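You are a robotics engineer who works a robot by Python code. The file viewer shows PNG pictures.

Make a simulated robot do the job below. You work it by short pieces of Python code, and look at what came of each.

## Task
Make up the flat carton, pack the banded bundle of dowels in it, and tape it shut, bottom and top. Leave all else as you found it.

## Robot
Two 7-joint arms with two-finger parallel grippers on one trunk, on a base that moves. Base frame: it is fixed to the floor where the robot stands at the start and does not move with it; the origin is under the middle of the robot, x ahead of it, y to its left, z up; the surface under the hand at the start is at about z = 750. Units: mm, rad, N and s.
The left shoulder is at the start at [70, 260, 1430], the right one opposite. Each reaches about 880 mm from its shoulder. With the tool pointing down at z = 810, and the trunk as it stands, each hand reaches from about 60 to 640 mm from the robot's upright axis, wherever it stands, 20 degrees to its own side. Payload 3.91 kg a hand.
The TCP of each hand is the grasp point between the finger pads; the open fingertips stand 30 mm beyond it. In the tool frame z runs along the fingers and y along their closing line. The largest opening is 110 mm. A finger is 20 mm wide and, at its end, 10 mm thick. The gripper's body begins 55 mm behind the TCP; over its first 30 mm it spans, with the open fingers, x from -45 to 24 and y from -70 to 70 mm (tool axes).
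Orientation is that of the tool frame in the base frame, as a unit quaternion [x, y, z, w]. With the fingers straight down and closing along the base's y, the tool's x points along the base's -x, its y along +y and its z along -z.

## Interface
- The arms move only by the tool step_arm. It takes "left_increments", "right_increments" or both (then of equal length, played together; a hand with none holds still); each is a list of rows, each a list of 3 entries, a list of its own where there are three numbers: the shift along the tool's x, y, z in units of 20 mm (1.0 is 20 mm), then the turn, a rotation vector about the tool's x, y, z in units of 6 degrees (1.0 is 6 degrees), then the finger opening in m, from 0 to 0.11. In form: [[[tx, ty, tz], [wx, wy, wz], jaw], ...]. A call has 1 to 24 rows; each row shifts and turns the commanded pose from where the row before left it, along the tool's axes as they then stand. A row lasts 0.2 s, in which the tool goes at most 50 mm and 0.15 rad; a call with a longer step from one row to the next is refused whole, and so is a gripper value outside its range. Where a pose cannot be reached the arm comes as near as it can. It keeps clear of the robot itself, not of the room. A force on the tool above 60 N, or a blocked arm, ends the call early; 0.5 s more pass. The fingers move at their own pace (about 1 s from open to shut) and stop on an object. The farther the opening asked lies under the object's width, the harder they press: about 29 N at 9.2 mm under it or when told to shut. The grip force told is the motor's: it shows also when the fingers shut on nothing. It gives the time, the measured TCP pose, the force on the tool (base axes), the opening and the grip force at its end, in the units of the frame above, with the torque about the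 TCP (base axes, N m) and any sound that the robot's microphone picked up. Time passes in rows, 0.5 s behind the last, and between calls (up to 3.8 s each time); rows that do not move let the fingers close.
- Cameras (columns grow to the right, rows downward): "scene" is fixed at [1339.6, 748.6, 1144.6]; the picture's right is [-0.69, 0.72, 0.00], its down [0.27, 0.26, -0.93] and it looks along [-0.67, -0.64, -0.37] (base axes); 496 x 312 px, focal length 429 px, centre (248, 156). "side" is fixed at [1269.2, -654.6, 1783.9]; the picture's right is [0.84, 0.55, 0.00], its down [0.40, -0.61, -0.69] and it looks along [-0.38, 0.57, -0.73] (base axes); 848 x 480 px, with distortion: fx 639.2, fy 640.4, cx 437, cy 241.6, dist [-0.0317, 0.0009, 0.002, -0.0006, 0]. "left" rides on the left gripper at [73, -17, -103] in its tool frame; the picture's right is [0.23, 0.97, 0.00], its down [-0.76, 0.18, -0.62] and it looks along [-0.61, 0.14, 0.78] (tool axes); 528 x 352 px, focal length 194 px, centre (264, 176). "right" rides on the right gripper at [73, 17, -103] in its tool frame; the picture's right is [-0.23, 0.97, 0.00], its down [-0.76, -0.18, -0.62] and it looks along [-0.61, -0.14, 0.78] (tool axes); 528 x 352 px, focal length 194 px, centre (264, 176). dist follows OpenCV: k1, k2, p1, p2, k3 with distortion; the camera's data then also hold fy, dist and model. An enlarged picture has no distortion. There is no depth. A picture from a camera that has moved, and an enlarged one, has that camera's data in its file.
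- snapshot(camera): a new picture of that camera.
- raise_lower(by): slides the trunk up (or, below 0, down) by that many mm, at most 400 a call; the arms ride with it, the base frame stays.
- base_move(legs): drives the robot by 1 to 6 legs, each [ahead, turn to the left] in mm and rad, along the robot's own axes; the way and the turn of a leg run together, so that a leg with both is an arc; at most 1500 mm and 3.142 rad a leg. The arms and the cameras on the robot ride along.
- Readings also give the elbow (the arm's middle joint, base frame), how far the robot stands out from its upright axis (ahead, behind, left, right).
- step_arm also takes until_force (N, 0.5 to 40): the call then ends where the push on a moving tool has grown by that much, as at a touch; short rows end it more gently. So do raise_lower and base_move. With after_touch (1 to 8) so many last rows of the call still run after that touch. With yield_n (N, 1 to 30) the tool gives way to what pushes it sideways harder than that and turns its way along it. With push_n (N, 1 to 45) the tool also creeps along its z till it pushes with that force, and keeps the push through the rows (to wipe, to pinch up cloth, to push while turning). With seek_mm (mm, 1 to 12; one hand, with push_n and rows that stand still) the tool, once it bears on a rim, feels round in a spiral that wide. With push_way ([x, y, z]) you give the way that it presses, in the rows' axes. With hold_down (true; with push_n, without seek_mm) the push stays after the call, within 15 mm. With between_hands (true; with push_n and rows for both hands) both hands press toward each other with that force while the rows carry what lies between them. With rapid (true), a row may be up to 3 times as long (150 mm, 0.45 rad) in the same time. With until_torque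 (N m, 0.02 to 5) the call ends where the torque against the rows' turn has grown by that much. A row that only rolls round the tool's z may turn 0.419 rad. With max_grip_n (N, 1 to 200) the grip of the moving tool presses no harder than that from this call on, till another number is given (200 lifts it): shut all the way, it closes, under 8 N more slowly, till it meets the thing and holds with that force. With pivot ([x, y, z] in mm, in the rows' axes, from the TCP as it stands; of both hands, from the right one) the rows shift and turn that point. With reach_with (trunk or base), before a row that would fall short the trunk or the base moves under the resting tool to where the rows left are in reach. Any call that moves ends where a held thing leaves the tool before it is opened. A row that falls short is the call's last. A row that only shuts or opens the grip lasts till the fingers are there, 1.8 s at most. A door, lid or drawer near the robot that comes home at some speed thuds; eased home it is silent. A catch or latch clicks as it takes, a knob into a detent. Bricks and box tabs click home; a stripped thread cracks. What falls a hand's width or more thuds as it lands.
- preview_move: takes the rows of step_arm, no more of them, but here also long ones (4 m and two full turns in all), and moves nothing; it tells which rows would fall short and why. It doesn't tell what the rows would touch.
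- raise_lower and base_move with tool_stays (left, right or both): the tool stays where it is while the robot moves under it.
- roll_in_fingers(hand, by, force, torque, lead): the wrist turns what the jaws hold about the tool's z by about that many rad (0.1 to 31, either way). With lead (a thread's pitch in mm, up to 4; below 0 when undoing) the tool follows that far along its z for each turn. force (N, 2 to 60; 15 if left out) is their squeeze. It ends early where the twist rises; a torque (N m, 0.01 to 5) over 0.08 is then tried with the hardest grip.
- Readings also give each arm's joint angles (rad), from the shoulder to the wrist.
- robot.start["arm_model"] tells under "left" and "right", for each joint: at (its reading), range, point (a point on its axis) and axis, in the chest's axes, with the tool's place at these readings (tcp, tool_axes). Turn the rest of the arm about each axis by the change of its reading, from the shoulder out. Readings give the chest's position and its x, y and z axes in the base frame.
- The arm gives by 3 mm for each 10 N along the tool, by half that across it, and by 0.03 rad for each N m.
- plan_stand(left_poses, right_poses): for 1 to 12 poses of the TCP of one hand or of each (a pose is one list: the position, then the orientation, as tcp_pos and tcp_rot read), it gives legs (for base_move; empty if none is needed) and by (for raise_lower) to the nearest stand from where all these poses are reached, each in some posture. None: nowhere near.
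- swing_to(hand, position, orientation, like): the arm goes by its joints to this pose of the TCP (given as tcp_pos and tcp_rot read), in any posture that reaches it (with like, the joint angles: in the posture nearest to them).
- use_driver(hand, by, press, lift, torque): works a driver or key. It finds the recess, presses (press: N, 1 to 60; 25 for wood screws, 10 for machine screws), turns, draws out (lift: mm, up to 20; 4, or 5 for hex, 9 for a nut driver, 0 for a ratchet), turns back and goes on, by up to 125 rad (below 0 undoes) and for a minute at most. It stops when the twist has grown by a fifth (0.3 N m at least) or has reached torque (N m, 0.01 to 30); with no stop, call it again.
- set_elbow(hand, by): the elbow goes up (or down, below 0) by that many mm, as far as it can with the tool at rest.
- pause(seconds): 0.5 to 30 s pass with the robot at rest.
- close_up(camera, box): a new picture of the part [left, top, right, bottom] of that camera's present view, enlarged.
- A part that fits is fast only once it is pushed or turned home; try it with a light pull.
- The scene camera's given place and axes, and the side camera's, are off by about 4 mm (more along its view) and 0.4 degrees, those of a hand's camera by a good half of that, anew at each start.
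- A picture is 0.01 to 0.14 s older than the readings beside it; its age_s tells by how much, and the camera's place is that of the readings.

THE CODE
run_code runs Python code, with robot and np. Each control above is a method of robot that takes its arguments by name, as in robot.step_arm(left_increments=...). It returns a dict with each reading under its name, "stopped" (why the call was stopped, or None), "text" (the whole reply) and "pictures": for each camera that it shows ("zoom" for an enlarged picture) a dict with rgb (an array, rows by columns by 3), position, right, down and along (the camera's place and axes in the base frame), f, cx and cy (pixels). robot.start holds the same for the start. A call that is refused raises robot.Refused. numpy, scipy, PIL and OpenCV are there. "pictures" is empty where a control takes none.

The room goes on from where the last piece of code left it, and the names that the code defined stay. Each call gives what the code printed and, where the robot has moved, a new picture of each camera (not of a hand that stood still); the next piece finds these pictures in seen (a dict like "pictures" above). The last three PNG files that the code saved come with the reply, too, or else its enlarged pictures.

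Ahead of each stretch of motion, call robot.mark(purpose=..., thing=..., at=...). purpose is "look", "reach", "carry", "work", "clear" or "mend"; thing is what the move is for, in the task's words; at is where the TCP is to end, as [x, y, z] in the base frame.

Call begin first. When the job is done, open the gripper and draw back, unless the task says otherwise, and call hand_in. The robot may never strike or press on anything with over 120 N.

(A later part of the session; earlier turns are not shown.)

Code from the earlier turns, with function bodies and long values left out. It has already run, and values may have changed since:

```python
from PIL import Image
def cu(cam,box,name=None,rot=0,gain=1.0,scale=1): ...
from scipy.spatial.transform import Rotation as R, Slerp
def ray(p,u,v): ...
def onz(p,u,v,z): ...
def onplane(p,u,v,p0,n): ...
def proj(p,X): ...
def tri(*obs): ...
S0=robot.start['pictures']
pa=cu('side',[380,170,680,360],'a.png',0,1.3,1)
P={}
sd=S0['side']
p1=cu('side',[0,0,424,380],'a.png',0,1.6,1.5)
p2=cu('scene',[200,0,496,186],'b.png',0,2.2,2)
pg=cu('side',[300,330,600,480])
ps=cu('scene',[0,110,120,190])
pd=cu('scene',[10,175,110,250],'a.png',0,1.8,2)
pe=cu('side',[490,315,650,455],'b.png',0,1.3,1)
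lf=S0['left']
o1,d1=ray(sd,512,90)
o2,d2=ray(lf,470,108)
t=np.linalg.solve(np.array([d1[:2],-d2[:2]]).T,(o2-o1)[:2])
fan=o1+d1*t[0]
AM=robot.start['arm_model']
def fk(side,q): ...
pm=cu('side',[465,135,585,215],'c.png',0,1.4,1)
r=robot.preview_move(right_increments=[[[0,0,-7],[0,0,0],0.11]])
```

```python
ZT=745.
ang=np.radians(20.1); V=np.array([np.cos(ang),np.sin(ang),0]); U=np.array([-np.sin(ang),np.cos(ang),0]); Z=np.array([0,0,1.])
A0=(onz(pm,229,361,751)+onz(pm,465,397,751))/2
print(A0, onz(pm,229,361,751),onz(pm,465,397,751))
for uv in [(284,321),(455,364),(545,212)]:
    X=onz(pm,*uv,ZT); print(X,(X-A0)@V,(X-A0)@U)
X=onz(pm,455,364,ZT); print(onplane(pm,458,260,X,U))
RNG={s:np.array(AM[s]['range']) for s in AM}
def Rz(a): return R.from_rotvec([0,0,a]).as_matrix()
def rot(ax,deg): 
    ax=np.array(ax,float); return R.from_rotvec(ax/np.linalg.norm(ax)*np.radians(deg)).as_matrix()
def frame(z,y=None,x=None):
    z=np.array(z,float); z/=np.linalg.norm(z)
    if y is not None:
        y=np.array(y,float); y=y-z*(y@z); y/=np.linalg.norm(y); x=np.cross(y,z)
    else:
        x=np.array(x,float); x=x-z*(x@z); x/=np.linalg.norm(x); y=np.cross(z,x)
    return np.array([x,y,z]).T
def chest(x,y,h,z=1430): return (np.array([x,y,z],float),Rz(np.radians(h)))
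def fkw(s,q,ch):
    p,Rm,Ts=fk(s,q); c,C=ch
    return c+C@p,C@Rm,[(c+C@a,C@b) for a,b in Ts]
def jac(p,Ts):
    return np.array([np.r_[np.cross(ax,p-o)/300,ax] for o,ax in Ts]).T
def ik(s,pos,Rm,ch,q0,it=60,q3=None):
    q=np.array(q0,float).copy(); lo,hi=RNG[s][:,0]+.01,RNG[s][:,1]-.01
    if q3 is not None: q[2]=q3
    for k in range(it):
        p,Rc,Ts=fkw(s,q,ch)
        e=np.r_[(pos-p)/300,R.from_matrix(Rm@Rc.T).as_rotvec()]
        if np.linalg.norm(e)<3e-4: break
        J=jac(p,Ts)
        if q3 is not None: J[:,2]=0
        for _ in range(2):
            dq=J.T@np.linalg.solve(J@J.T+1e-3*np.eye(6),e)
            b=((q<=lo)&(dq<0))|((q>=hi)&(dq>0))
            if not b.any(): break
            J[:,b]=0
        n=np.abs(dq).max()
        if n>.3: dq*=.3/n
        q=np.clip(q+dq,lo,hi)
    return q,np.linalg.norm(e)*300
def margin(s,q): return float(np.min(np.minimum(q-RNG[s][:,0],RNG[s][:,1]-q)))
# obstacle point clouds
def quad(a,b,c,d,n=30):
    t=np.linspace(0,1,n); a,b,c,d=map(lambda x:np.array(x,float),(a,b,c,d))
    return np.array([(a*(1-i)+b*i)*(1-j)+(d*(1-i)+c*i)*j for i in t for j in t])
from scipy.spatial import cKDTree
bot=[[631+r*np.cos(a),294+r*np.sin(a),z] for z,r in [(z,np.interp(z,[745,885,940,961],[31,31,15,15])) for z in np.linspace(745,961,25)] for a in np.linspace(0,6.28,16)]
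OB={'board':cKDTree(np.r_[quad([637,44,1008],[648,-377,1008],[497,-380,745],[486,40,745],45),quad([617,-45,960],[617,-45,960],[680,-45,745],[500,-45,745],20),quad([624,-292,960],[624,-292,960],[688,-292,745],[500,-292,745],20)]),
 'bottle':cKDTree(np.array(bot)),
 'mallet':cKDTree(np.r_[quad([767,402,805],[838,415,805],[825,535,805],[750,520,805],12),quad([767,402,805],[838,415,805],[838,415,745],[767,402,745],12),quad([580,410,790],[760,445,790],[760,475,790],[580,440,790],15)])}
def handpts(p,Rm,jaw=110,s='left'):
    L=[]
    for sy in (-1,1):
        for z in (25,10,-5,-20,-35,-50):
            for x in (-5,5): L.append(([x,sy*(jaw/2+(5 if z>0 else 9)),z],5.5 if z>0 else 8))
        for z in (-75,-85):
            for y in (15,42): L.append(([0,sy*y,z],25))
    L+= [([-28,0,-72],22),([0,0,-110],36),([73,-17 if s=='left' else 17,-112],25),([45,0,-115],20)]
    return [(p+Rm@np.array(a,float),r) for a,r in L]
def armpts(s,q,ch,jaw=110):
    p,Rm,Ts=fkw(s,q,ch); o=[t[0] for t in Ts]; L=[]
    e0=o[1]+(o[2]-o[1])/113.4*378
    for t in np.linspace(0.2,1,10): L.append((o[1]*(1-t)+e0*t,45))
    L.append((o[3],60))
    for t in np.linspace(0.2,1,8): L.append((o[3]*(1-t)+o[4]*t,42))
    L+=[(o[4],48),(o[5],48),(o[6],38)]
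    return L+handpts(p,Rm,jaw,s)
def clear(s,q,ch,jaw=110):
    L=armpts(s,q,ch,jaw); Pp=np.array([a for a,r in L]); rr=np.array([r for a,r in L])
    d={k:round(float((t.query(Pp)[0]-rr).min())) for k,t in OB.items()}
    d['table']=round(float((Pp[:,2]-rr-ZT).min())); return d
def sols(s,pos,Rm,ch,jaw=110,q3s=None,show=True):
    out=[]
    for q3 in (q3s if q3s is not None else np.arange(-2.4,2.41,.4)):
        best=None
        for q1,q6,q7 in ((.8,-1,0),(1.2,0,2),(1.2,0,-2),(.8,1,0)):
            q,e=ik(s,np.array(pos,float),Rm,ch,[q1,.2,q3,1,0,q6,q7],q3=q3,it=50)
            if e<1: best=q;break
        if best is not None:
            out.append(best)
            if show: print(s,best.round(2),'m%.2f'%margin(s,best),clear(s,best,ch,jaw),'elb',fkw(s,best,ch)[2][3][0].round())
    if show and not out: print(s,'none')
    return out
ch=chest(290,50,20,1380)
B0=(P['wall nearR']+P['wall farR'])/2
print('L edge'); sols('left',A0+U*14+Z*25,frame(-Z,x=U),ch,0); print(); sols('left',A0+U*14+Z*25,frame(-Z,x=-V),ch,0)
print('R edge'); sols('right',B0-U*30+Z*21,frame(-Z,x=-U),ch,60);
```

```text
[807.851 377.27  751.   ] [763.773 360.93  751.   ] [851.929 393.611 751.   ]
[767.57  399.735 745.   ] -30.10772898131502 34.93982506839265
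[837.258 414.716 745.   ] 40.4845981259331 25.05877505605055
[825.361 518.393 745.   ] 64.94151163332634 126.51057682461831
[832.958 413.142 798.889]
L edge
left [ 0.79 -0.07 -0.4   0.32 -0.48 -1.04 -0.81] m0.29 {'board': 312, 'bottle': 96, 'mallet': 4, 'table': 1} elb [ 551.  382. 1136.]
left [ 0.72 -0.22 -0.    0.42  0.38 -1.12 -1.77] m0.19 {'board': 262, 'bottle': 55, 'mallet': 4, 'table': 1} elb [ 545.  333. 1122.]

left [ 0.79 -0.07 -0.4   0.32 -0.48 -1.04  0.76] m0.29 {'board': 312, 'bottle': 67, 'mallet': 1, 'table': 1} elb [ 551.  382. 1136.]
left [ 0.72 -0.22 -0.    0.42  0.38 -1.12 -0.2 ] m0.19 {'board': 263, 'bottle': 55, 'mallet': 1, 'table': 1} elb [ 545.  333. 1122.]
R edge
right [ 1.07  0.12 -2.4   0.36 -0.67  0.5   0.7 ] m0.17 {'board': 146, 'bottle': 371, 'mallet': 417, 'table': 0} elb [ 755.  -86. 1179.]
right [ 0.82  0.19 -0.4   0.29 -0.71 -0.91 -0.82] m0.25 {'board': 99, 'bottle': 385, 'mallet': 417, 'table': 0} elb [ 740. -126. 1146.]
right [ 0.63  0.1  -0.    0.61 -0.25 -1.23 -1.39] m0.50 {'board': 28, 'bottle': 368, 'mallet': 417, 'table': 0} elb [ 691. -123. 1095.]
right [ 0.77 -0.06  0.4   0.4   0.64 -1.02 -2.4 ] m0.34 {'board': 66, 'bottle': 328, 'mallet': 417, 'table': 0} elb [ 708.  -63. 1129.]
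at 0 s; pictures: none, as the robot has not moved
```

```python
def sd_(d): return np.sin(np.radians(d))
def cd_(d): return np.cos(np.radians(d))
def fam(s,pos,Rm,ch,jaw=110,name='',q3s=(-2.45,-2.1,-1.75,-1.4,-1.0)):
    print('--',name,s,np.round(pos))
    out=[]
    for q3 in q3s:
        for q7 in (0,2,-2):
            q,e=ik(s,np.array(pos,float),Rm,ch,[1.0,.5,q3,1,0,.6,q7],q3=q3,it=40)
            if e<1:
                print('   ',q.round(2),'m%.2f'%margin(s,q),clear(s,q,ch,jaw)); out.append(q); break
    return out
ch=chest(290,50,20,1330); O=np.array([290,50,0.])
def W(a,l,z): return O+V*a+U*l+Z*z
def leanL(l): return -Z*cd_(l)-U*sd_(l)
def leanR(l): return -Z*cd_(l)+U*sd_(l)
fam('left',A0-U*50+Z*30,frame(leanL(6),x=V),ch,110,'gap camfar')
fam('left',A0-U*50+Z*30,frame(leanL(6),x=-V),ch,110,'gap camnear')
fam('left',A0-U*(35+240+120)+Z*220,frame(leanL(30),x=V),ch,50,'overfold')
fam('right',B0-U*60+Z*20,frame(leanR(40),x=-U),ch,50,'stop')
fam('right',B0-U*60+Z*155,frame(U*cd_(20)+V*sd_(20),x=V),ch,110,'squeeze')
fam('left',B0+U*160+Z*155,frame(-U*cd_(20)+V*sd_(20),x=V),ch,110,'squeeze')
fam('right',W(620,-135,890),frame(leanR(70),x=-Z),ch,110,'stood')
fam('left',W(620,85,890),frame(leanL(70),x=-Z),ch,110,'stood')
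gx=np.array([.96,.27,0]);gx/=np.linalg.norm(gx)
fam('right',[880,-290,775],frame(gx*cd_(45)-Z*sd_(45),x=Z),ch,60,'gun')
fam('right',[1132,-30,790],frame(V*cd_(50)-Z*sd_(50),x=U),ch,90,'dowels')
```

```text
-- gap camfar left [825. 330. 781.]
    [ 1.24 -0.13 -2.45  0.65 -0.65  0.43 -0.44] m0.12 {'board': 282, 'bottle': 116, 'mallet': 6, 'table': -1}
    [ 1.15 -0.14 -2.1   0.42 -0.91  0.29 -0.81] m0.26 {'board': 283, 'bottle': 116, 'mallet': 6, 'table': -1}
-- gap camnear left [825. 330. 781.]
    [ 1.24 -0.13 -2.45  0.64 -0.65  0.43  2.7 ] m0.12 {'board': 279, 'bottle': 72, 'mallet': 6, 'table': -1}
    [ 1.15 -0.14 -2.1   0.42 -0.91  0.29  2.33] m0.26 {'board': 279, 'bottle': 72, 'mallet': 6, 'table': -1}
-- overfold left [944.   6. 971.]
-- stop right [968. -63. 775.]
-- squeeze right [968. -63. 910.]
-- squeeze left [892. 144. 910.]
    [ 0.86 -0.15 -2.45  0.29  1.03  0.26  0.33] m0.12 {'board': 230, 'bottle': -11, 'mallet': 86, 'table': 93}
    [ 0.89 -0.04 -2.1   0.6   0.79  0.41 -0.06] m0.36 {'board': 230, 'bottle': -5, 'mallet': 100, 'table': 93}
    [ 0.84  0.03 -1.75  0.75  0.47  0.51 -0.41] m0.43 {'board': 230, 'bottle': -5, 'mallet': 106, 'table': 93}
    [ 0.76  0.05 -1.4   0.82  0.1   0.56 -0.76] m0.45 {'board': 230, 'bottle': -3, 'mallet': 106, 'table': 93}
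    [ 0.67  0.01 -1.    0.79 -0.33  0.54 -1.17] m0.41 {'board': 230, 'bottle': 2, 'mallet': 106, 'table': 93}
-- stood right [919. 136. 890.]
    [ 1.06  0.34 -2.1   0.6   0.48  1.08  1.38] m0.47 {'board': 123, 'bottle': 235, 'mallet': 274, 'table': 90}
    [ 1.06  0.37 -1.75  0.67 -0.27  1.07  0.76] m0.63 {'board': 132, 'bottle': 235, 'mallet': 274, 'table': 90}
-- stood left [843. 343. 890.]
    [ 1.08  0.29 -2.1   0.67  0.4   0.98  1.33] m0.47 {'board': 317, 'bottle': 114, 'mallet': 30, 'table': 90}
    [ 1.05  0.32 -1.75  0.71 -0.22  0.98  0.82] m0.68 {'board': 317, 'bottle': 114, 'mallet': 30, 'table': 90}
-- gun right [ 880 -290  775]
    [ 0.98  1.04 -2.45  1.49  0.61 -0.51 -1.34] m0.12 {'board': 27, 'bottle': 532, 'mallet': 643, 'table': 3}
    [ 0.79  1.11 -2.1   1.5   0.51 -0.45 -1.47] m0.47 {'board': 16, 'bottle': 532, 'mallet': 643, 'table': 3}
    [ 0.57  1.14 -1.75  1.51  0.41 -0.41 -1.59] m0.82 {'board': 7, 'bottle': 532, 'mallet': 643, 'table': 3}
    [ 0.34  1.14 -1.4   1.51  0.32 -0.39 -1.7 ] m1.00 {'board': -1, 'bottle': 532, 'mallet': 643, 'table': 3}
    [ 0.09  1.09 -1.    1.52  0.19 -0.36 -1.83] m1.00 {'board': -13, 'bottle': 532, 'mallet': 643, 'table': 3}
-- dowels right [1132  -30  790]
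at 0 s; pictures: none, as the robot has not moved
```

```python
q1_=cu('side',[0,0,300,320],'a.png',0,2.0,1.5)
q2_=cu('scene',[300,0,460,160],'b.png',0,2.8,2)
```

```text
at 0 s; pictures: a.png, b.png
```

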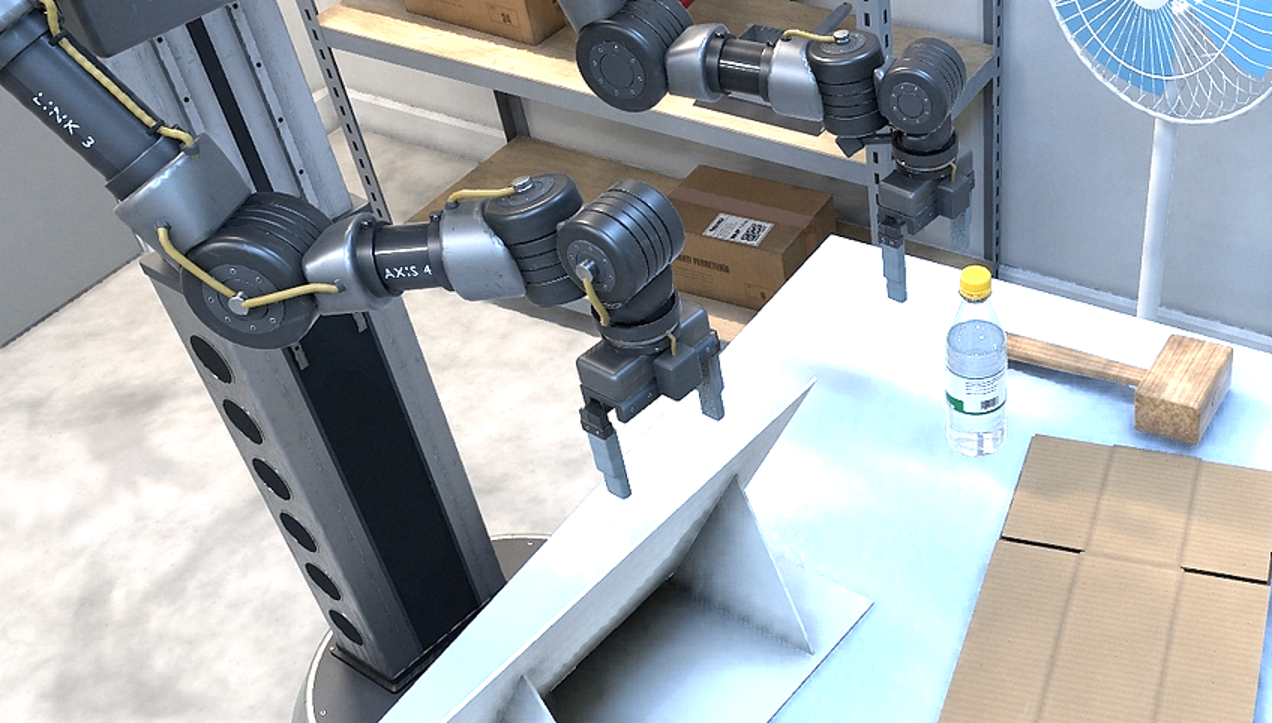

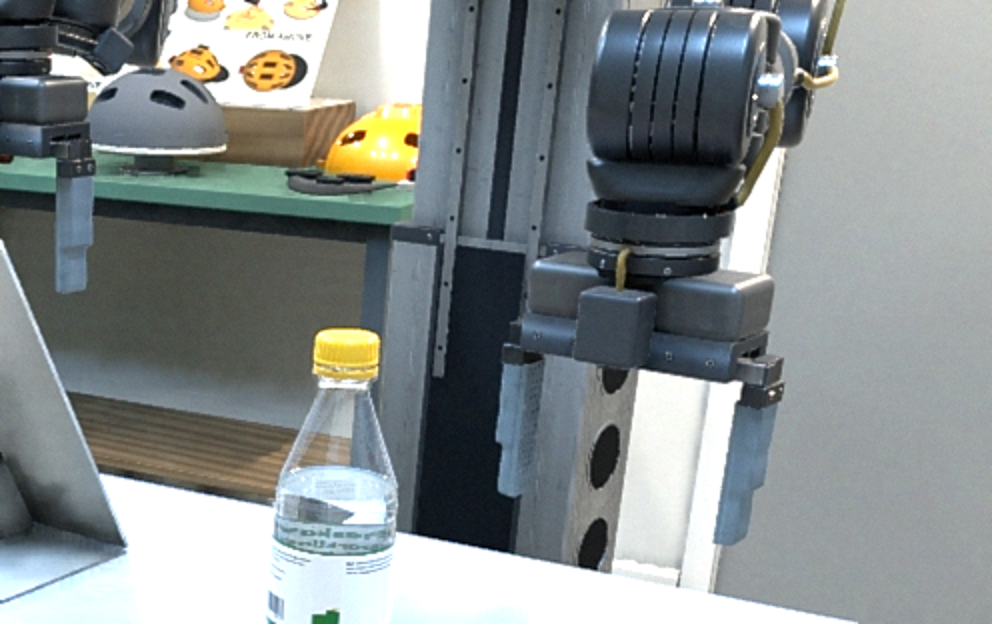

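```python
def vint(a,b):
    o1,d1=ray(*a); o2,d2=ray(*b)
    t=np.linalg.solve(np.array([d1[:2],-d2[:2]]).T,(o2-o1)[:2]); return (o1+d1*t[0]).round(0),(o2+d2*t[1]).round(0)
print('front right',vint((q1_,335/1.5,540/1.5),(q2_,382/2,400/2)))
print('front left',vint((q1_,465/1.5,470/1.5),(q2_,570/2,500/2)))
print('rail end',tri((q1_,304/1.5,368/1.5),(q2_,438/2,376/2)))
for uv in [(366,101),(300,173),(200,282),(57,438)]: print(onz(sd,*uv,745))
print(onz(S0['right'],0,45,745),onz(S0['right'],63,0,745),onz(S0['right'],0,45,750))
# chest lower corner
print(onplane(q1_,110/1.5,57/1.5,[140,0,0],[1,0,0]),onplane(q1_,110/1.5,57/1.5,[0,-130,0],[0,1,0]))
# table height check with hand cameras: board base corner etc.
print(tri((pa,54,243),(S0['left'],20,163)), tri((pa,238,53),(S0['right'],492,128)))
```

```text
front right (array([-49., -95., 536.]), array([-49., -95., 726.]))
front left (array([-58., 105., 489.]), array([-58., 105., 667.]))
rail end (array([-55.359, -39.095, 760.315]), [2.0, 2.0])
[266.7   511.426 745.   ]
[319.274 174.416 745.   ]
[ 377.426 -207.364  745.   ]
[ 434.12  -592.658  745.   ]
[ 393.982 -390.764  745.   ] [ 375.314 -265.611  745.   ] [ 394.873 -385.176  750.   ]
[ 140.    -168.038 1247.816] [  51.723 -130.    1205.907]
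(array([679.91 ,  41.025, 748.57 ]), [0.9, 0.9]) (array([684.605, 327.972, 752.372]), [1.1, 1.1])
at 0 s; pictures: none, as the robot has not moved
```

```python
ZT=748.
O=np.array([330,20,0.]); ch=chest(330,20,20,1350)
sl=fam('left',A0-U*50+Z*30,frame(leanL(8),x=V),ch,110,'gap')
sr=fam('right',B0-U*25+Z*20,frame(leanR(40),x=-U),ch,50,'stop')
fam('left',W(570,90,985),frame(leanL(35),x=V),ch,50,'90')
fam('left',W(570,-40,960),frame(leanL(35),x=V),ch,50,'overfold')
fam('right',W(570,-120,775),frame(leanR(45),x=-U),ch,50,'stop end')
ch0=chest(0,1,0,1430); Rb=Rz(np.radians(-20))
HL=(np.array([545,150,1120.]),Rb@frame(leanL(25)+V*.25,x=V)); HR=(np.array([545,-260,1125.]),Rb@frame(leanR(45)+V*.2,x=-U))
tl=fam('left',*HL,ch0,110,'hover'); tr=fam('right',*HR,ch0,110,'hover')
for s,tt in (('left',tl),('right',tr)):
    q0=np.array(robot.start[s+'_joint angles'])
    for qt in tt[:2]:
        print(s,qt)
        for t in np.linspace(0,1,9):
            q=q0*(1-t)+qt*t; print('  ',fkw(s,q,ch0)[0].round(),clear(s,q,ch0))
```

```text
-- gap left [825. 330. 781.]
    [ 1.27  0.02 -2.45  0.9  -0.54  0.29 -0.41] m0.12 {'board': 299, 'bottle': 116, 'mallet': 5, 'table': -6}
    [ 1.17  0.08 -2.1   0.81 -0.79  0.15 -0.7 ] m0.47 {'board': 308, 'bottle': 116, 'mallet': 5, 'table': -6}
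    [ 1.07  0.1  -1.75  0.71 -0.97 -0.04 -0.96] m0.50 {'board': 313, 'bottle': 116, 'mallet': 5, 'table': -6}
    [ 0.98  0.1  -1.4   0.63 -1.07 -0.28 -1.2 ] m0.39 {'board': 313, 'bottle': 116, 'mallet': 5, 'table': -6}
    [ 0.88  0.09 -1.    0.59 -1.11 -0.58 -1.45] m0.36 {'board': 313, 'bottle': 116, 'mallet': 5, 'table': -6}
-- stop right [956. -30. 775.]
    [ 1.07  0.39 -2.45  0.64  0.2   0.83  1.11] m0.12 {'board': 165, 'bottle': 392, 'mallet': 433, 'table': -1}
    [ 1.03  0.41 -2.1   0.62 -0.29  0.82  0.68] m0.47 {'board': 160, 'bottle': 392, 'mallet': 433, 'table': -1}
-- 90 left [834. 300. 985.]
    [ 1.69  0.32 -2.45  1.51 -0.13  0.34 -0.21] m0.12 {'board': 296, 'bottle': 151, 'mallet': 169, 'table': 194}
    [ 1.55  0.43 -2.1   1.49 -0.48  0.29 -0.41] m0.47 {'board': 296, 'bottle': 151, 'mallet': 169, 'table': 194}
    [ 1.38  0.48 -1.75  1.45 -0.78  0.21 -0.58] m0.69 {'board': 296, 'bottle': 151, 'mallet': 169, 'table': 194}
    [ 1.2   0.47 -1.4   1.4  -1.05  0.08 -0.74] m0.42 {'board': 296, 'bottle': 151, 'mallet': 169, 'table': 194}
    [ 1.02  0.4  -1.    1.32 -1.33 -0.11 -0.89] m0.14 {'board': 296, 'bottle': 151, 'mallet': 169, 'table': 194}
-- overfold left [879. 178. 960.]
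    [ 1.61  0.02 -2.45  1.31 -0.08  0.3  -0.02] m0.12 {'board': 238, 'bottle': 188, 'mallet': 228, 'table': 169}
    [ 1.48  0.12 -2.1   1.29 -0.44  0.25 -0.27] m0.47 {'board': 238, 'bottle': 188, 'mallet': 228, 'table': 169}
    [ 1.32  0.17 -1.75  1.24 -0.75  0.14 -0.51] m0.57 {'board': 238, 'bottle': 188, 'mallet': 228, 'table': 169}
    [ 1.17  0.16 -1.4   1.17 -1.01 -0.02 -0.72] m0.46 {'board': 238, 'bottle': 188, 'mallet': 228, 'table': 169}
    [ 1.01  0.1  -1.    1.08 -1.25 -0.27 -0.93] m0.22 {'board': 238, 'bottle': 166, 'mallet': 228, 'table': 169}
-- stop end right [907. 103. 775.]
    [ 1.07  0.21 -2.45  0.69  0.25  0.68  1.25] m0.12 {'board': 153, 'bottle': 265, 'mallet': 290, 'table': 0}
    [ 1.02  0.25 -2.1   0.7  -0.17  0.68  0.87] m0.47 {'board': 147, 'bottle': 265, 'mallet': 290, 'table': 0}
    [ 0.96  0.23 -1.75  0.58 -0.57  0.64  0.48] m0.55 {'board': 130, 'bottle': 265, 'mallet': 290, 'table': 0}
-- hover left [ 545.  150. 1120.]
    [ 1.89  0.46 -2.45  1.9  -0.32 -0.09 -0.19] m0.12 {'board': 142, 'bottle': 152, 'mallet': 351, 'table': 318}
    [ 1.71  0.6  -2.1   1.88 -0.62 -0.12 -0.3 ] m0.47 {'board': 142, 'bottle': 152, 'mallet': 351, 'table': 318}
    [ 1.5   0.66 -1.75  1.87 -0.88 -0.18 -0.39] m0.59 {'board': 142, 'bottle': 152, 'mallet': 351, 'table': 318}
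    [ 1.29  0.66 -1.4   1.84 -1.12 -0.25 -0.46] m0.35 {'board': 142, 'bottle': 152, 'mallet': 351, 'table': 318}
    [ 1.06  0.59 -1.    1.81 -1.4  -0.36 -0.54] m0.07 {'board': 142, 'bottle': 152, 'mallet': 351, 'table': 318}
-- hover right [ 545. -260. 1125.]
    [ 1.8   0.87 -2.45  1.76 -0.1   0.35  0.86] m0.12 {'board': 113, 'bottle': 539, 'mallet': 717, 'table': 335}
    [ 1.62  0.96 -2.1   1.75 -0.37  0.33  0.76] m0.47 {'board': 113, 'bottle': 539, 'mallet': 717, 'table': 335}
    [ 1.41  1.   -1.75  1.74 -0.59  0.3   0.67] m0.78 {'board': 113, 'bottle': 539, 'mallet': 717, 'table': 335}
    [ 1.19  1.   -1.4   1.72 -0.79  0.25  0.59] m0.67 {'board': 113, 'bottle': 539, 'mallet': 717, 'table': 334}
    [ 0.96  0.94 -1.    1.69 -1.04  0.18  0.5 ] m0.43 {'board': 113, 'bottle': 539, 'mallet': 717, 'table': 334}
left [ 1.889  0.463 -2.45   1.898 -0.321 -0.086 -0.193]
   [500. 389. 894.] {'board': 281, 'bottle': 93, 'mallet': 104, 'table': 116}
   [ 653.  318. 1025.] {'board': 203, 'bottle': 22, 'mallet': 226, 'table': 231}
   [ 734.  210. 1163.] {'board': 175, 'bottle': 200, 'mallet': 380, 'table': 348}
   [ 744.   88. 1268.] {'board': 214, 'bottle': 290, 'mallet': 416, 'table': 402}
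   [ 706.  -14. 1310.] {'board': 237, 'bottle': 315, 'mallet': 455, 'table': 461}
   [ 651.  -69. 1287.] {'board': 210, 'bottle': 359, 'mallet': 505, 'table': 469}
   [ 606.  -56. 1226.] {'board': 150, 'bottle': 347, 'mallet': 557, 'table': 408}
   [ 575.   23. 1160.] {'board': 102, 'bottle': 257, 'mallet': 463, 'table': 348}
   [ 545.  150. 1120.] {'board': 142, 'bottle': 152, 'mallet': 351, 'table': 318}
left [ 1.71   0.595 -2.1    1.885 -0.619 -0.125 -0.299]
   [500. 389. 894.] {'board': 281, 'bottle': 93, 'mallet': 104, 'table': 116}
   [ 642.  339. 1013.] {'board': 224, 'bottle': 10, 'mallet': 211, 'table': 219}
   [ 725.  253. 1139.] {'board': 191, 'bottle': 154, 'mallet': 334, 'table': 332}
   [ 748.  151. 1237.] {'board': 205, 'bottle': 263, 'mallet': 408, 'table': 387}
   [ 726.   59. 1283.] {'board': 218, 'bottle': 313, 'mallet': 438, 'table': 439}
   [ 682.    2. 1274.] {'board': 201, 'bottle': 345, 'mallet': 481, 'table': 456}
   [ 635.   -1. 1226.] {'board': 150, 'bottle': 310, 'mallet': 524, 'table': 410}
   [ 591.   53. 1166.] {'board': 110, 'bottle': 237, 'mallet': 448, 'table': 356}
   [ 545.  150. 1120.] {'board': 142, 'bottle': 152, 'mallet': 351, 'table': 318}
right [ 1.797  0.87  -2.45   1.758 -0.1    0.347  0.864]
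   [526. -43. 969.] {'board': 55, 'bottle': 266, 'mallet': 420, 'table': 190}
   [ 628.  -50. 1043.] {'board': 0, 'bottle': 269, 'mallet': 458, 'table': 255}
   [ 691.  -37. 1124.] {'board': 91, 'bottle': 290, 'mallet': 477, 'table': 332}
   [ 715.  -17. 1182.] {'board': 127, 'bottle': 308, 'mallet': 495, 'table': 380}
   [ 711.  -10. 1203.] {'board': 133, 'bottle': 315, 'mallet': 506, 'table': 391}
   [ 691.  -33. 1192.] {'board': 129, 'bottle': 324, 'mallet': 523, 'table': 386}
   [ 659.  -91. 1165.] {'board': 97, 'bottle': 367, 'mallet': 568, 'table': 357}
   [ 612. -173. 1139.] {'board': 102, 'bottle': 448, 'mallet': 632, 'table': 336}
   [ 545. -260. 1125.] {'board': 113, 'bottle': 539, 'mallet': 717, 'table': 335}
right [ 1.617  0.961 -2.1    1.75  -0.365  0.329  0.757]
   [526. -43. 969.] {'board': 55, 'bottle': 266, 'mallet': 420, 'table': 190}
   [ 627.  -66. 1032.] {'board': -1, 'bottle': 281, 'mallet': 466, 'table': 244}
   [ 693.  -66. 1106.] {'board': 74, 'bottle': 308, 'mallet': 491, 'table': 312}
   [ 723.  -56. 1163.] {'board': 117, 'bottle': 330, 'mallet': 512, 'table': 365}
   [ 723.  -52. 1188.] {'board': 126, 'bottle': 342, 'mallet': 526, 'table': 384}
   [ 703.  -71. 1183.] {'board': 123, 'bottle': 353, 'mallet': 544, 'table': 376}
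   [ 667. -118. 1162.] {'board': 94, 'bottle': 390, 'mallet': 585, 'table': 354}
   [ 615. -186. 1138.] {'board': 100, 'bottle': 459, 'mallet': 643, 'table': 336}
   [ 545. -260. 1125.] {'board': 113, 'bottle': 539, 'mallet': 717, 'table': 335}
at 0 s; pictures: none, as the robot has not moved
```

```python
from scipy.interpolate import PchipInterpolator
from scipy.spatial.transform import RotationSpline
ST=dict(robot.start); CMD={}; LOG=[]
def pose(s): return np.array(ST[s+'_tcp_pos'],float),R.from_quat(ST[s+'_tcp_rot']).as_matrix()
JAW={'left':110.,'right':110.}
def cur_ch(): return (np.array(ST['chest position'],float),np.array(ST['chest axes'],float).T)
def upd(r,quiet=False):
    ST.update({k:v for k,v in r.items() if k not in('pictures',)}); LOG.append({k:v for k,v in r.items() if k!='pictures'})
    if not quiet:
        for s in ('left','right'):
            if s+'_tcp_pos' in r: print(s[0],np.round(r[s+'_tcp_pos'],1),'F',np.round(r[s+'_force'],1),'T',np.round(r[s+'_wrist_torque'],2),'gap',r[s+'_finger_gap'],r[s+'_finger_force'],'q',np.round(r[s+'_joint angles'],2))
    std=('time:','left_','right_','trunk travel','robot x','stands out','chest ')
    ex=[l for l in r['text'].split('\n') if l and not l.startswith(std) or 'mean' in l]
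    if ex: print('  |',' / '.join(ex))
    if r.get('stopped'): print('STOPPED',r['stopped'])
    return r
def interp(start,wps,s_knots,ss):
    ps=np.array([start[0]]+[w[0] for w in wps],float); Rs=R.from_matrix([start[1]]+[w[1] for w in wps]); js=np.array([start[2]]+[w[2] for w in wps],float)
    if len(wps)==1: 
        return [(ps[0]*(1-t)+ps[1]*t,Slerp([0,1],Rs)(t).as_matrix(),js[0]*(1-t)+js[1]*t) for t in ss]
    B=np.array([V,U,Z]); pf=PchipInterpolator(s_knots,ps@B.T); jf=PchipInterpolator(s_knots,js); rf=Slerp(s_knots,Rs)
    return [(pf(t)@B,rf(t).as_matrix(),float(jf(t))) for t in ss]
def seglen(a,b,v,w): return max(np.linalg.norm(np.array(a[0])-b[0])/v,np.linalg.norm(R.from_matrix(a[1].T@b[1]).as_rotvec())/w,abs(a[2]-b[2])/25,1e-3)
def plan(left=None,right=None,v=40,w=0.12,start=None,ease=True):
    H={s:x for s,x in (('left',left),('right',right)) if x is not None}
    st={s:(start[s] if start and s in start else (*pose(s),JAW[s])) for s in H}
    n=len(next(iter(H.values())))
    Ls=np.array([max(seglen(([st[s]]+H[s])[i],H[s][i],v,w) for s in H) for i in range(n)])
    kn=np.r_[0,np.cumsum(Ls)]/Ls.sum(); kn[-1]=1
    N=int(np.ceil(Ls.sum()))+(1 if ease else 0)
    while True:
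        sp=np.ones(N)
        if ease and N>2: sp[0]=.55; sp[-1]=.4
        if ease and N>5: sp[-2]=.8
        ss=np.clip(np.cumsum(sp)/sp.sum(),0,1)
        out={s:[st[s]]+interp(st[s],H[s],kn,ss) for s in H}
        if all(seglen((*a[:2],0),(*b[:2],0),49,.147)<=1 for s in H for a,b in zip(out[s][:-1],out[s][1:])): return out
        N+=1
def rows(path):
    return [[list(map(float,a[1].T@(b[0]-a[0])/20)),list(map(float,np.degrees(R.from_matrix(a[1].T@b[1]).as_rotvec())/6)),float(np.clip(b[2]/1000,0,.11))] for a,b in zip(path[:-1],path[1:])]
def sim(pl,q0=None,ch=None,verbose=False):
    ch=ch or cur_ch(); res={}
    for s,path in pl.items():
        q=np.array(q0[s] if q0 else ST[s+'_joint angles'],float); mn={}; me=0; mm=9; qs=[]
        for p,Rm,j in path[1:]:
            q,e=ik(s,p,Rm,ch,q); c=clear(s,q,ch,j); me=max(me,e); mm=min(mm,margin(s,q)); qs.append(q)
            for k in c: mn[k]=min(mn.get(k,1e9),c[k])
            if verbose: print('   ',p.round(),q.round(2),round(e),c)
        print('sim',s,len(path)-1,'rows err %.0f margin %.2f'%(me,mm),mn,'end',q.round(2)); res[s]=qs
    N=max(len(x) for x in res.values()); d=1e9
    for i in range(N):
        A_=[armpts(s,res[s][i] if s in res else np.array(q0[s] if q0 and s in q0 else ST[s+'_joint angles']),ch,pl[s][i+1][2] if s in pl else JAW[s]) for s in ('left','right')]
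        a=np.array([x[0] for x in A_[0]]);b=np.array([x[0] for x in A_[1]]);ra=np.array([x[1] for x in A_[0]]);rb=np.array([x[1] for x in A_[1]])
        d=min(d,(np.linalg.norm(a[:,None]-b[None],axis=2)-ra[:,None]-rb[None]).min())
    print('   arm-arm %.0f'%d)
    return {s:x[-1] for s,x in res.items()}
def prev(pl):
    N=len(next(iter(pl.values())))-1
    idx=np.unique(np.linspace(0,N,min(N,24)+1).round().astype(int))
    print('preview:',robot.preview_move(**{s+'_increments':rows([p[i] for i in idx]) for s,p in pl.items()})['text'])
def go(pl,hold=0,quiet=False,**kw):
    RW={s:rows(p+[p[-1]]*hold) for s,p in pl.items()}; N=len(next(iter(RW.values())))
    nch=int(np.ceil(N/24)); ed=np.linspace(0,N,nch+1).round().astype(int)
    for a,b in zip(ed[:-1],ed[1:]):
        r=robot.step_arm(**{s+'_increments':x[a:b] for s,x in RW.items()},**kw); upd(r,quiet or (b<N and not r['stopped']))
        if r['stopped']: break
    for s,p in pl.items():
        JAW[s]=p[-1][2]; CMD[s]=p[-1]
        if not quiet and not r['stopped']: print('   err',s[0],(pose(s)[0]-p[-1][0]).round(1),'%.1f deg'%np.degrees(np.linalg.norm(R.from_matrix(pose(s)[1].T@p[-1][1]).as_rotvec())))
    return r
def mark(purpose,thing,at): robot.mark(purpose=purpose,thing=thing,at=[float(x) for x in at])
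X_=np.array([1.,0,0]);Y_=np.array([0,1.,0])
def fwd(t,yaw=0): return Rz(np.radians(yaw))@frame(-Z*cd_(t)+X_*sd_(t),y=Y_)
pl=plan(left=[([520,385,1010],fwd(25),110),([570,300,1140],fwd(60,-15),110)],right=[([535,-90,1065],fwd(28),100),([570,-230,1150],fwd(60,15),60)])
qe=sim(pl); prev(pl)
for s,tt in (('left',tl),('right',tr)):
    qt=tt[1]
    for t in np.linspace(0,1,7):
        q=qe[s]*(1-t)+qt*t; print('  ',fkw(s,q,ch0)[0].round(),clear(s,q,ch0))
```

```text
sim left 11 rows err 0 margin 0.01 {'board': 228, 'bottle': 86, 'mallet': 114, 'table': 132} end [ 0.57 -0.39  0.58  2.05  1.35 -1.7  -2.17]
sim right 11 rows err 9 margin 0.01 {'board': 61, 'bottle': 273, 'mallet': 430, 'table': 204} end [ 0.46 -0.39  0.23  2.12  1.46 -1.59 -2.  ]
   arm-arm 133
preview: left hand would fall short: row 10, 11 (row 10: the arm would meet the robot's body; short by 17.0 mm and 0.07 rad; another posture of the arm reaches the last pose; with reach_with the robot looks for a place from which the rows are in reach)
right hand would fall short: row 9, 10, 11 (row 9: the arm would meet the robot's body; short by 12.0 mm and 0.035 rad; another posture of the arm reaches the last pose; with reach_with the robot looks for a place from which the rows are in reach)
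   [ 571.  300. 1141.] {'board': 228, 'bottle': 165, 'mallet': 334, 'table': 337}
   [ 661.  292. 1344.] {'board': 305, 'bottle': 307, 'mallet': 452, 'table': 370}
   [ 668.  192. 1545.] {'board': 320, 'bottle': 299, 'mallet': 453, 'table': 418}
   [ 611.   19. 1618.] {'board': 366, 'bottle': 324, 'mallet': 479, 'table': 480}
   [ 564. -107. 1505.] {'board': 416, 'bottle': 373, 'mallet': 526, 'table': 544}
   [ 562.  -66. 1290.] {'board': 226, 'bottle': 399, 'mallet': 579, 'table': 481}
   [ 545.  150. 1120.] {'board': 142, 'bottle': 152, 'mallet': 351, 'table': 318}
   [ 568. -232. 1156.] {'board': 132, 'bottle': 481, 'mallet': 649, 'table': 320}
   [ 651. -249. 1325.] {'board': 276, 'bottle': 534, 'mallet': 689, 'table': 341}
   [ 667. -180. 1492.] {'board': 274, 'bottle': 576, 'mallet': 757, 'table': 386}
   [ 638.  -56. 1541.] {'board': 293, 'bottle': 570, 'mallet': 770, 'table': 450}
   [ 620.   10. 1435.] {'board': 329, 'bottle': 474, 'mallet': 686, 'table': 515}
   [ 610.  -70. 1260.] {'board': 192, 'bottle': 403, 'mallet': 611, 'table': 446}
   [ 545. -260. 1125.] {'board': 113, 'bottle': 539, 'mallet': 717, 'table': 335}
at 0 s; pictures: scene, side
```

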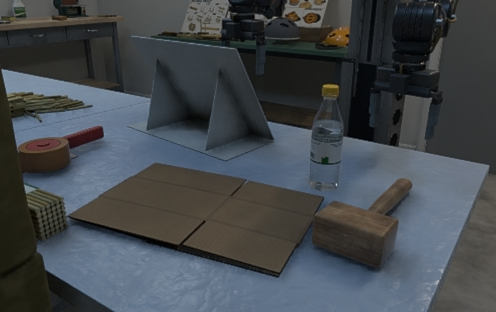

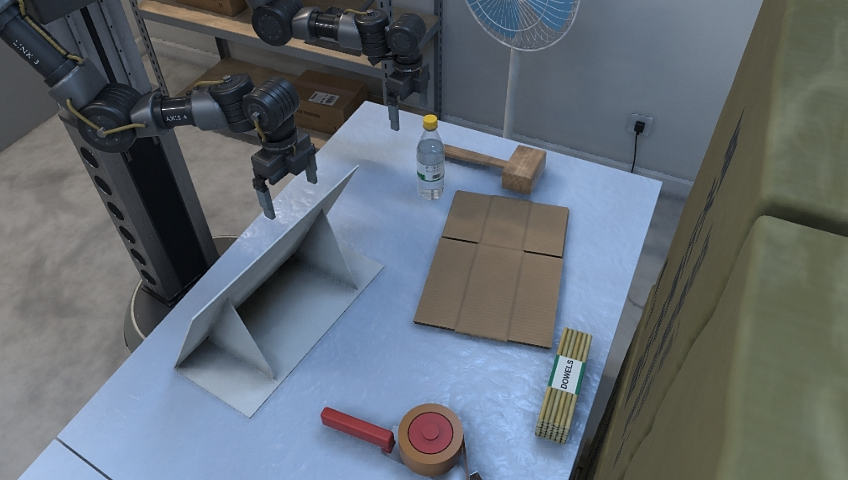

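```python
from scipy.optimize import minimize
def prev(pl):
    N=len(next(iter(pl.values())))-1
    idx=np.unique(np.linspace(0,N,min(N,24)+1).round().astype(int))
    print('preview:',robot.preview_move(**{s+'_increments':rows([p[i] for i in idx]) for s,p in pl.items()})['text'])
def bez(q0,a,b,q1,t): return (1-t)**3*q0+3*(1-t)**2*t*a+3*(1-t)*t*t*b+t**3*q1
def optpath(s,q0,q1,ch,jaw=110,cl=55,n=11):
    def cost(x):
        qs=[bez(q0,x[:7],x[7:],q1,t) for t in np.linspace(0,1,n)]
        F=[fkw(s,q,ch) for q in qs]; c=0
        for a,b,qa,qb in zip(F[:-1],F[1:],qs[:-1],qs[1:]):
            c+=np.sum((a[0]-b[0])**2)/200**2+ (3-np.trace(a[1].T@b[1]))*.7+.25*np.sum((qa-qb)**2)
        for q in qs[1:-1]:
            L=armpts(s,q,ch,jaw); Pp=np.array([a for a,r in L]); rr=np.array([r for a,r in L])
            for t in OB.values(): c+=max(0,cl-(t.query(Pp)[0]-rr).min())**2/400
            c+=max(0,.15-margin(s,q))**2*50
        return c
    r=minimize(cost,np.r_[q0*2/3+q1/3,q0/3+q1*2/3],method='BFGS',options=dict(maxiter=30,eps=1e-4))
    return lambda t:bez(q0,r.x[:7],r.x[7:],q1,t)
PF={}
for s,qt in (('left',tl[2]),('right',tr[2])):
    PF[s]=optpath(s,np.array(ST[s+'_joint angles']),qt,ch0)
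    for t in np.linspace(0,1,9):
        q=PF[s](t); p,Rm,_=fkw(s,q,ch0); print('  ',p.round(),Rm[:,2].round(2),q.round(2),clear(s,q,ch0))
pl={s:[(*pose(s),110)]+[(*fkw(s,PF[s](t),ch0)[:2],110 if s=='left' else 110-60*t) for t in np.linspace(0,1,17)[1:]] for s in PF}
print([max(seglen((*a[:2],0),(*b[:2],0),49,.147) for a,b in zip(p[:-1],p[1:])) for p in pl.values()])
qe=sim(pl); prev(pl)
```

```text
[500. 389. 894.] [ 0. -0. -1.] [ 0.28  0.08  0.28  1.41 -0.02 -1.7  -0.28] {'board': 281, 'bottle': 93, 'mallet': 104, 'table': 116}
   [544. 356. 951.] [ 0.28  0.17 -0.95] [ 0.23  0.17  0.03  1.62 -0.19 -1.57 -0.14] {'board': 250, 'bottle': 60, 'mallet': 146, 'table': 158}
   [562. 313. 994.] [ 0.49  0.19 -0.85] [ 0.23  0.29 -0.19  1.77 -0.35 -1.47 -0.09] {'board': 222, 'bottle': 62, 'mallet': 203, 'table': 191}
   [ 563.  275. 1021.] [ 0.63  0.13 -0.77] [ 0.28  0.43 -0.39  1.88 -0.49 -1.37 -0.11] {'board': 209, 'bottle': 72, 'mallet': 231, 'table': 211}
   [ 560.  247. 1037.] [ 0.69  0.03 -0.72] [ 0.38  0.57 -0.6   1.93 -0.6  -1.25 -0.17] {'board': 203, 'bottle': 87, 'mallet': 245, 'table': 224}
   [ 560.  224. 1049.] [ 0.7  -0.09 -0.71] [ 0.55  0.68 -0.82  1.95 -0.7  -1.1  -0.26] {'board': 162, 'bottle': 86, 'mallet': 256, 'table': 235}
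   [ 562.  199. 1062.] [ 0.64 -0.24 -0.73] [ 0.78  0.74 -1.07  1.95 -0.78 -0.88 -0.34] {'board': 128, 'bottle': 90, 'mallet': 276, 'table': 252}
   [ 559.  168. 1083.] [ 0.5  -0.38 -0.78] [ 1.1   0.74 -1.38  1.91 -0.84 -0.58 -0.39] {'board': 115, 'bottle': 113, 'mallet': 310, 'table': 276}
   [ 545.  150. 1120.] [ 0.24 -0.41 -0.88] [ 1.5   0.66 -1.75  1.87 -0.88 -0.18 -0.39] {'board': 142, 'bottle': 152, 'mallet': 351, 'table': 318}
   [526. -43. 969.] [ 0.  0. -1.] [ 0.46 -0.16 -0.58  1.35  0.48 -1.85  0.12] {'board': 55, 'bottle': 266, 'mallet': 420, 'table': 190}
   [523. -66. 980.] [ 0.27 -0.08 -0.96] [ 0.41  0.02 -0.76  1.59  0.28 -1.74  0.28] {'board': 57, 'bottle': 292, 'mallet': 445, 'table': 193}
   [526. -89. 995.] [ 0.52 -0.06 -0.85] [ 0.42  0.22 -0.91  1.77  0.12 -1.57  0.42] {'board': 56, 'bottle': 317, 'mallet': 472, 'table': 203}
   [ 532. -111. 1012.] [ 0.68  0.07 -0.73] [ 0.48  0.43 -1.04  1.9  -0.02 -1.34  0.55] {'board': 55, 'bottle': 343, 'mallet': 500, 'table': 218}
   [ 537. -136. 1030.] [ 0.73  0.24 -0.65] [ 0.58  0.63 -1.16  1.96 -0.14 -1.06  0.65] {'board': 55, 'bottle': 373, 'mallet': 531, 'table': 235}
   [ 540. -165. 1048.] [ 0.68  0.41 -0.61] [ 0.73  0.8  -1.28  1.98 -0.25 -0.75  0.72] {'board': 58, 'bottle': 409, 'mallet': 570, 'table': 252}
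   [ 542. -199. 1068.] [ 0.56  0.54 -0.63] [ 0.92  0.93 -1.4   1.94 -0.36 -0.41  0.75] {'board': 68, 'bottle': 453, 'mallet': 615, 'table': 272}
   [ 543. -232. 1092.] [ 0.39  0.64 -0.66] [ 1.15  1.   -1.56  1.86 -0.47 -0.06  0.74] {'board': 86, 'bottle': 500, 'mallet': 665, 'table': 299}
   [ 545. -260. 1125.] [ 0.19  0.69 -0.69] [ 1.41  1.   -1.75  1.74 -0.59  0.3   0.67] {'board': 113, 'bottle': 539, 'mallet': 717, 'table': 335}
[np.float64(1.5175650284781177), np.float64(1.1855638609416574)]
sim left 16 rows err 0 margin 0.01 {'board': 115, 'bottle': 59, 'mallet': 118, 'table': 137} end [ 1.03  0.57 -0.93  1.8  -1.45 -0.38 -0.55]
sim right 16 rows err 0 margin 0.01 {'board': 57, 'bottle': 280, 'mallet': 434, 'table': 191} end [ 0.72  0.74 -0.43  1.61 -1.46 -0.02  0.36]
   arm-arm 261
preview: every row is in reach
at 0 s; pictures: scene, side
```

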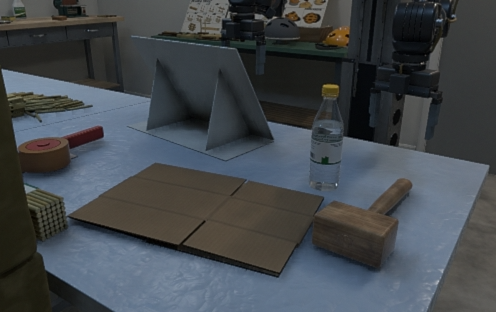

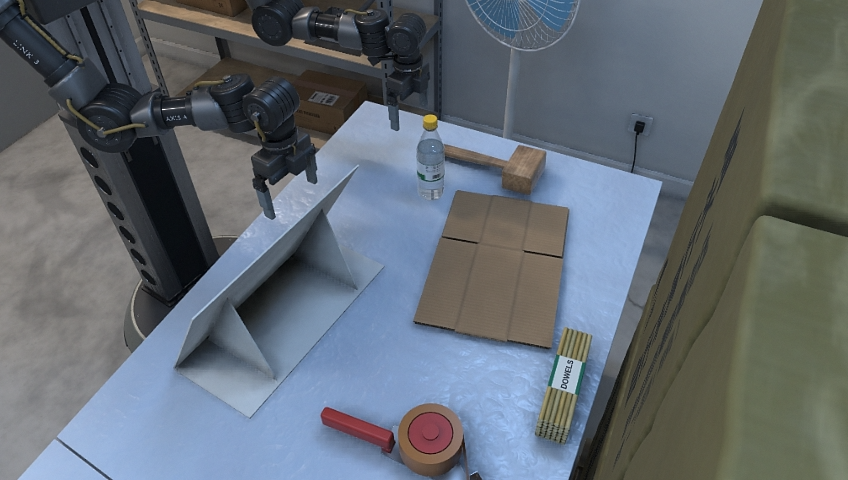

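```python
wp={}
for s,H in (('left',HL),('right',HR)):
    wp[s]=[(*fkw(s,PF[s](t),ch0)[:2],110 if s=='left' else 110-60*t) for t in (.125,.25,.375,.5,.625,.75)]
    wp[s].append((H[0],fkw(s,PF[s](.9),ch0)[1],110 if s=='left' else 50))
pl=plan(**wp,v=45,w=.14); sim(pl)
mark('reach','flat carton',HL[0])
r=go(pl); print(r['text'])
```

```text
sim left 23 rows err 0 margin 0.01 {'board': 122, 'bottle': 59, 'mallet': 105, 'table': 123} end [ 0.82  0.54 -0.71  1.95 -1.46 -0.67 -0.38]
sim right 23 rows err 0 margin 0.07 {'board': 56, 'bottle': 272, 'mallet': 425, 'table': 191} end [ 0.57  0.71 -0.26  1.76 -1.4  -0.18  0.48]
   arm-arm 262
l [ 544.8  151.4 1116.7] F [-0.3 -0.1  0.1] T [-0.01  0.    0.  ] gap 109.8 0.0 q [ 0.81  0.54 -0.71  1.96 -1.46 -0.68 -0.38]
r [ 546.3 -259.6 1126.2] F [ 0.1  0.5 -0.4] T [ 0.01 -0.02  0.02] gap 49.0 0.0 q [ 0.62  0.81 -0.45  1.79 -1.23 -0.11  0.53]
  | left joints allow a turn about the tool's z of: [2.618, -3.316] / right joints allow a turn about the tool's z of: [2.443, -3.665]
   err l [-0.2  1.4 -3.3] 0.2 deg
   err r [1.3 0.4 1.2] 0.3 deg
time: 5.3
left_tcp_pos: [544.8, 151.4, 1116.7]
left_tcp_rot: [0.936, 0.151, 0.203, 0.245]
left_force: [-0.3, -0.1, 0.1]
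left_wrist_torque: [-0.01, 0.0, 0.0]
left_finger_gap: 109.8
left_finger_force: 0.0
left_joint angles: [0.806, 0.543, -0.709, 1.955, -1.456, -0.679, -0.384]
left_elbow: [329.3, 436.5, 1217.3]
right_tcp_pos: [546.3, -259.6, 1126.2]
right_tcp_rot: [-0.631, 0.659, 0.126, 0.39]
right_force: [0.1, 0.5, -0.4]
right_wrist_torque: [0.01, -0.02, 0.02]
right_finger_gap: 49.0
right_finger_force: 0.0
right_joint angles: [0.621, 0.812, -0.452, 1.787, -1.234, -0.112, 0.527]
right_elbow: [251.5, -525.6, 1228.7]
left joints allow a turn about the tool's z of: [2.618, -3.316]
right joints allow a turn about the tool's z of: [2.443, -3.665]
trunk travel left (down, up): [-940.0, 0.0]
robot x, y, heading: [4.8, 1.4, -0.002]
stands out: [590.0, 284.0, 518.0, 608.0]
chest position: [-0.4, 1.3, 1429.4]
chest axes: [[1.0, 0.0, -0.0003], [0.0, 1.0, -0.0002], [0.0003, 0.0002, 1.0]]
at 5 s; pictures: scene, right, left, side
```

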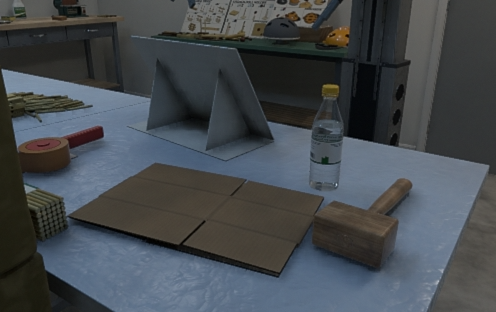

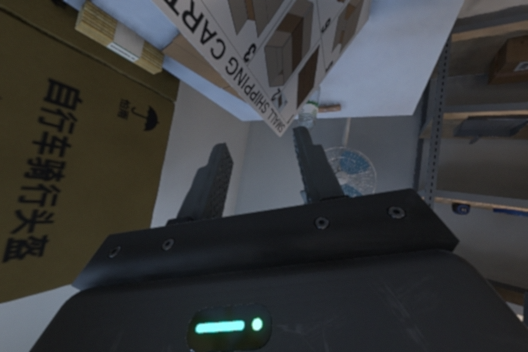

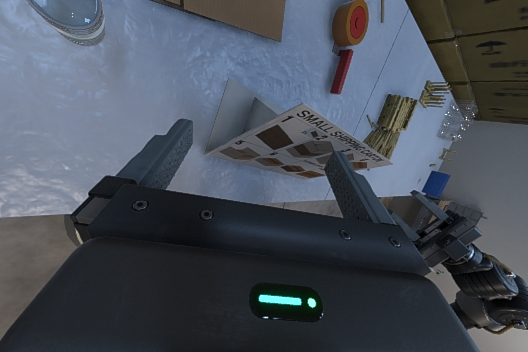

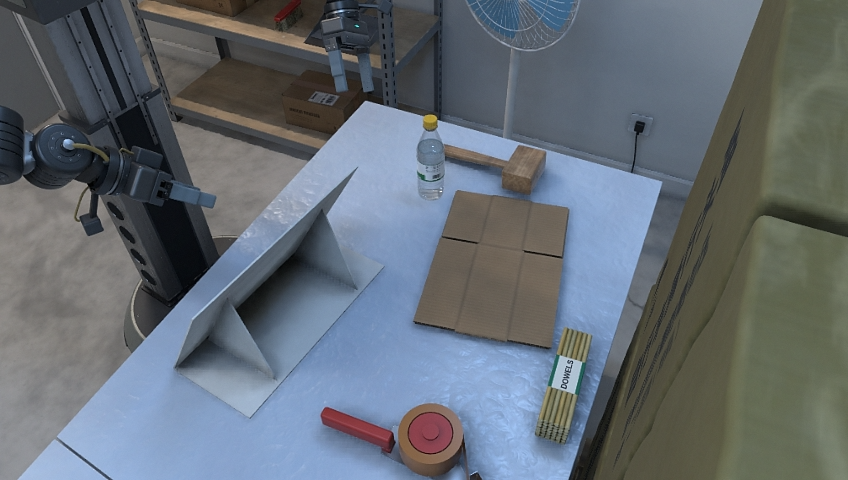

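```python
a=S0['side']['rgb'][140:260,300:420]; b=seen['side']['rgb'][140:260,300:420]
Image.fromarray(np.hstack([a,b])).resize((960,480),Image.BICUBIC).save('c.png')
g1=cu('left',[300,0,420,100],'a.png',0,1.8,2)
g2=cu('right',[190,0,380,130],'b.png',2,1.8,2)
```

```text
at 5 s; pictures: c.png, a.png, b.png
```

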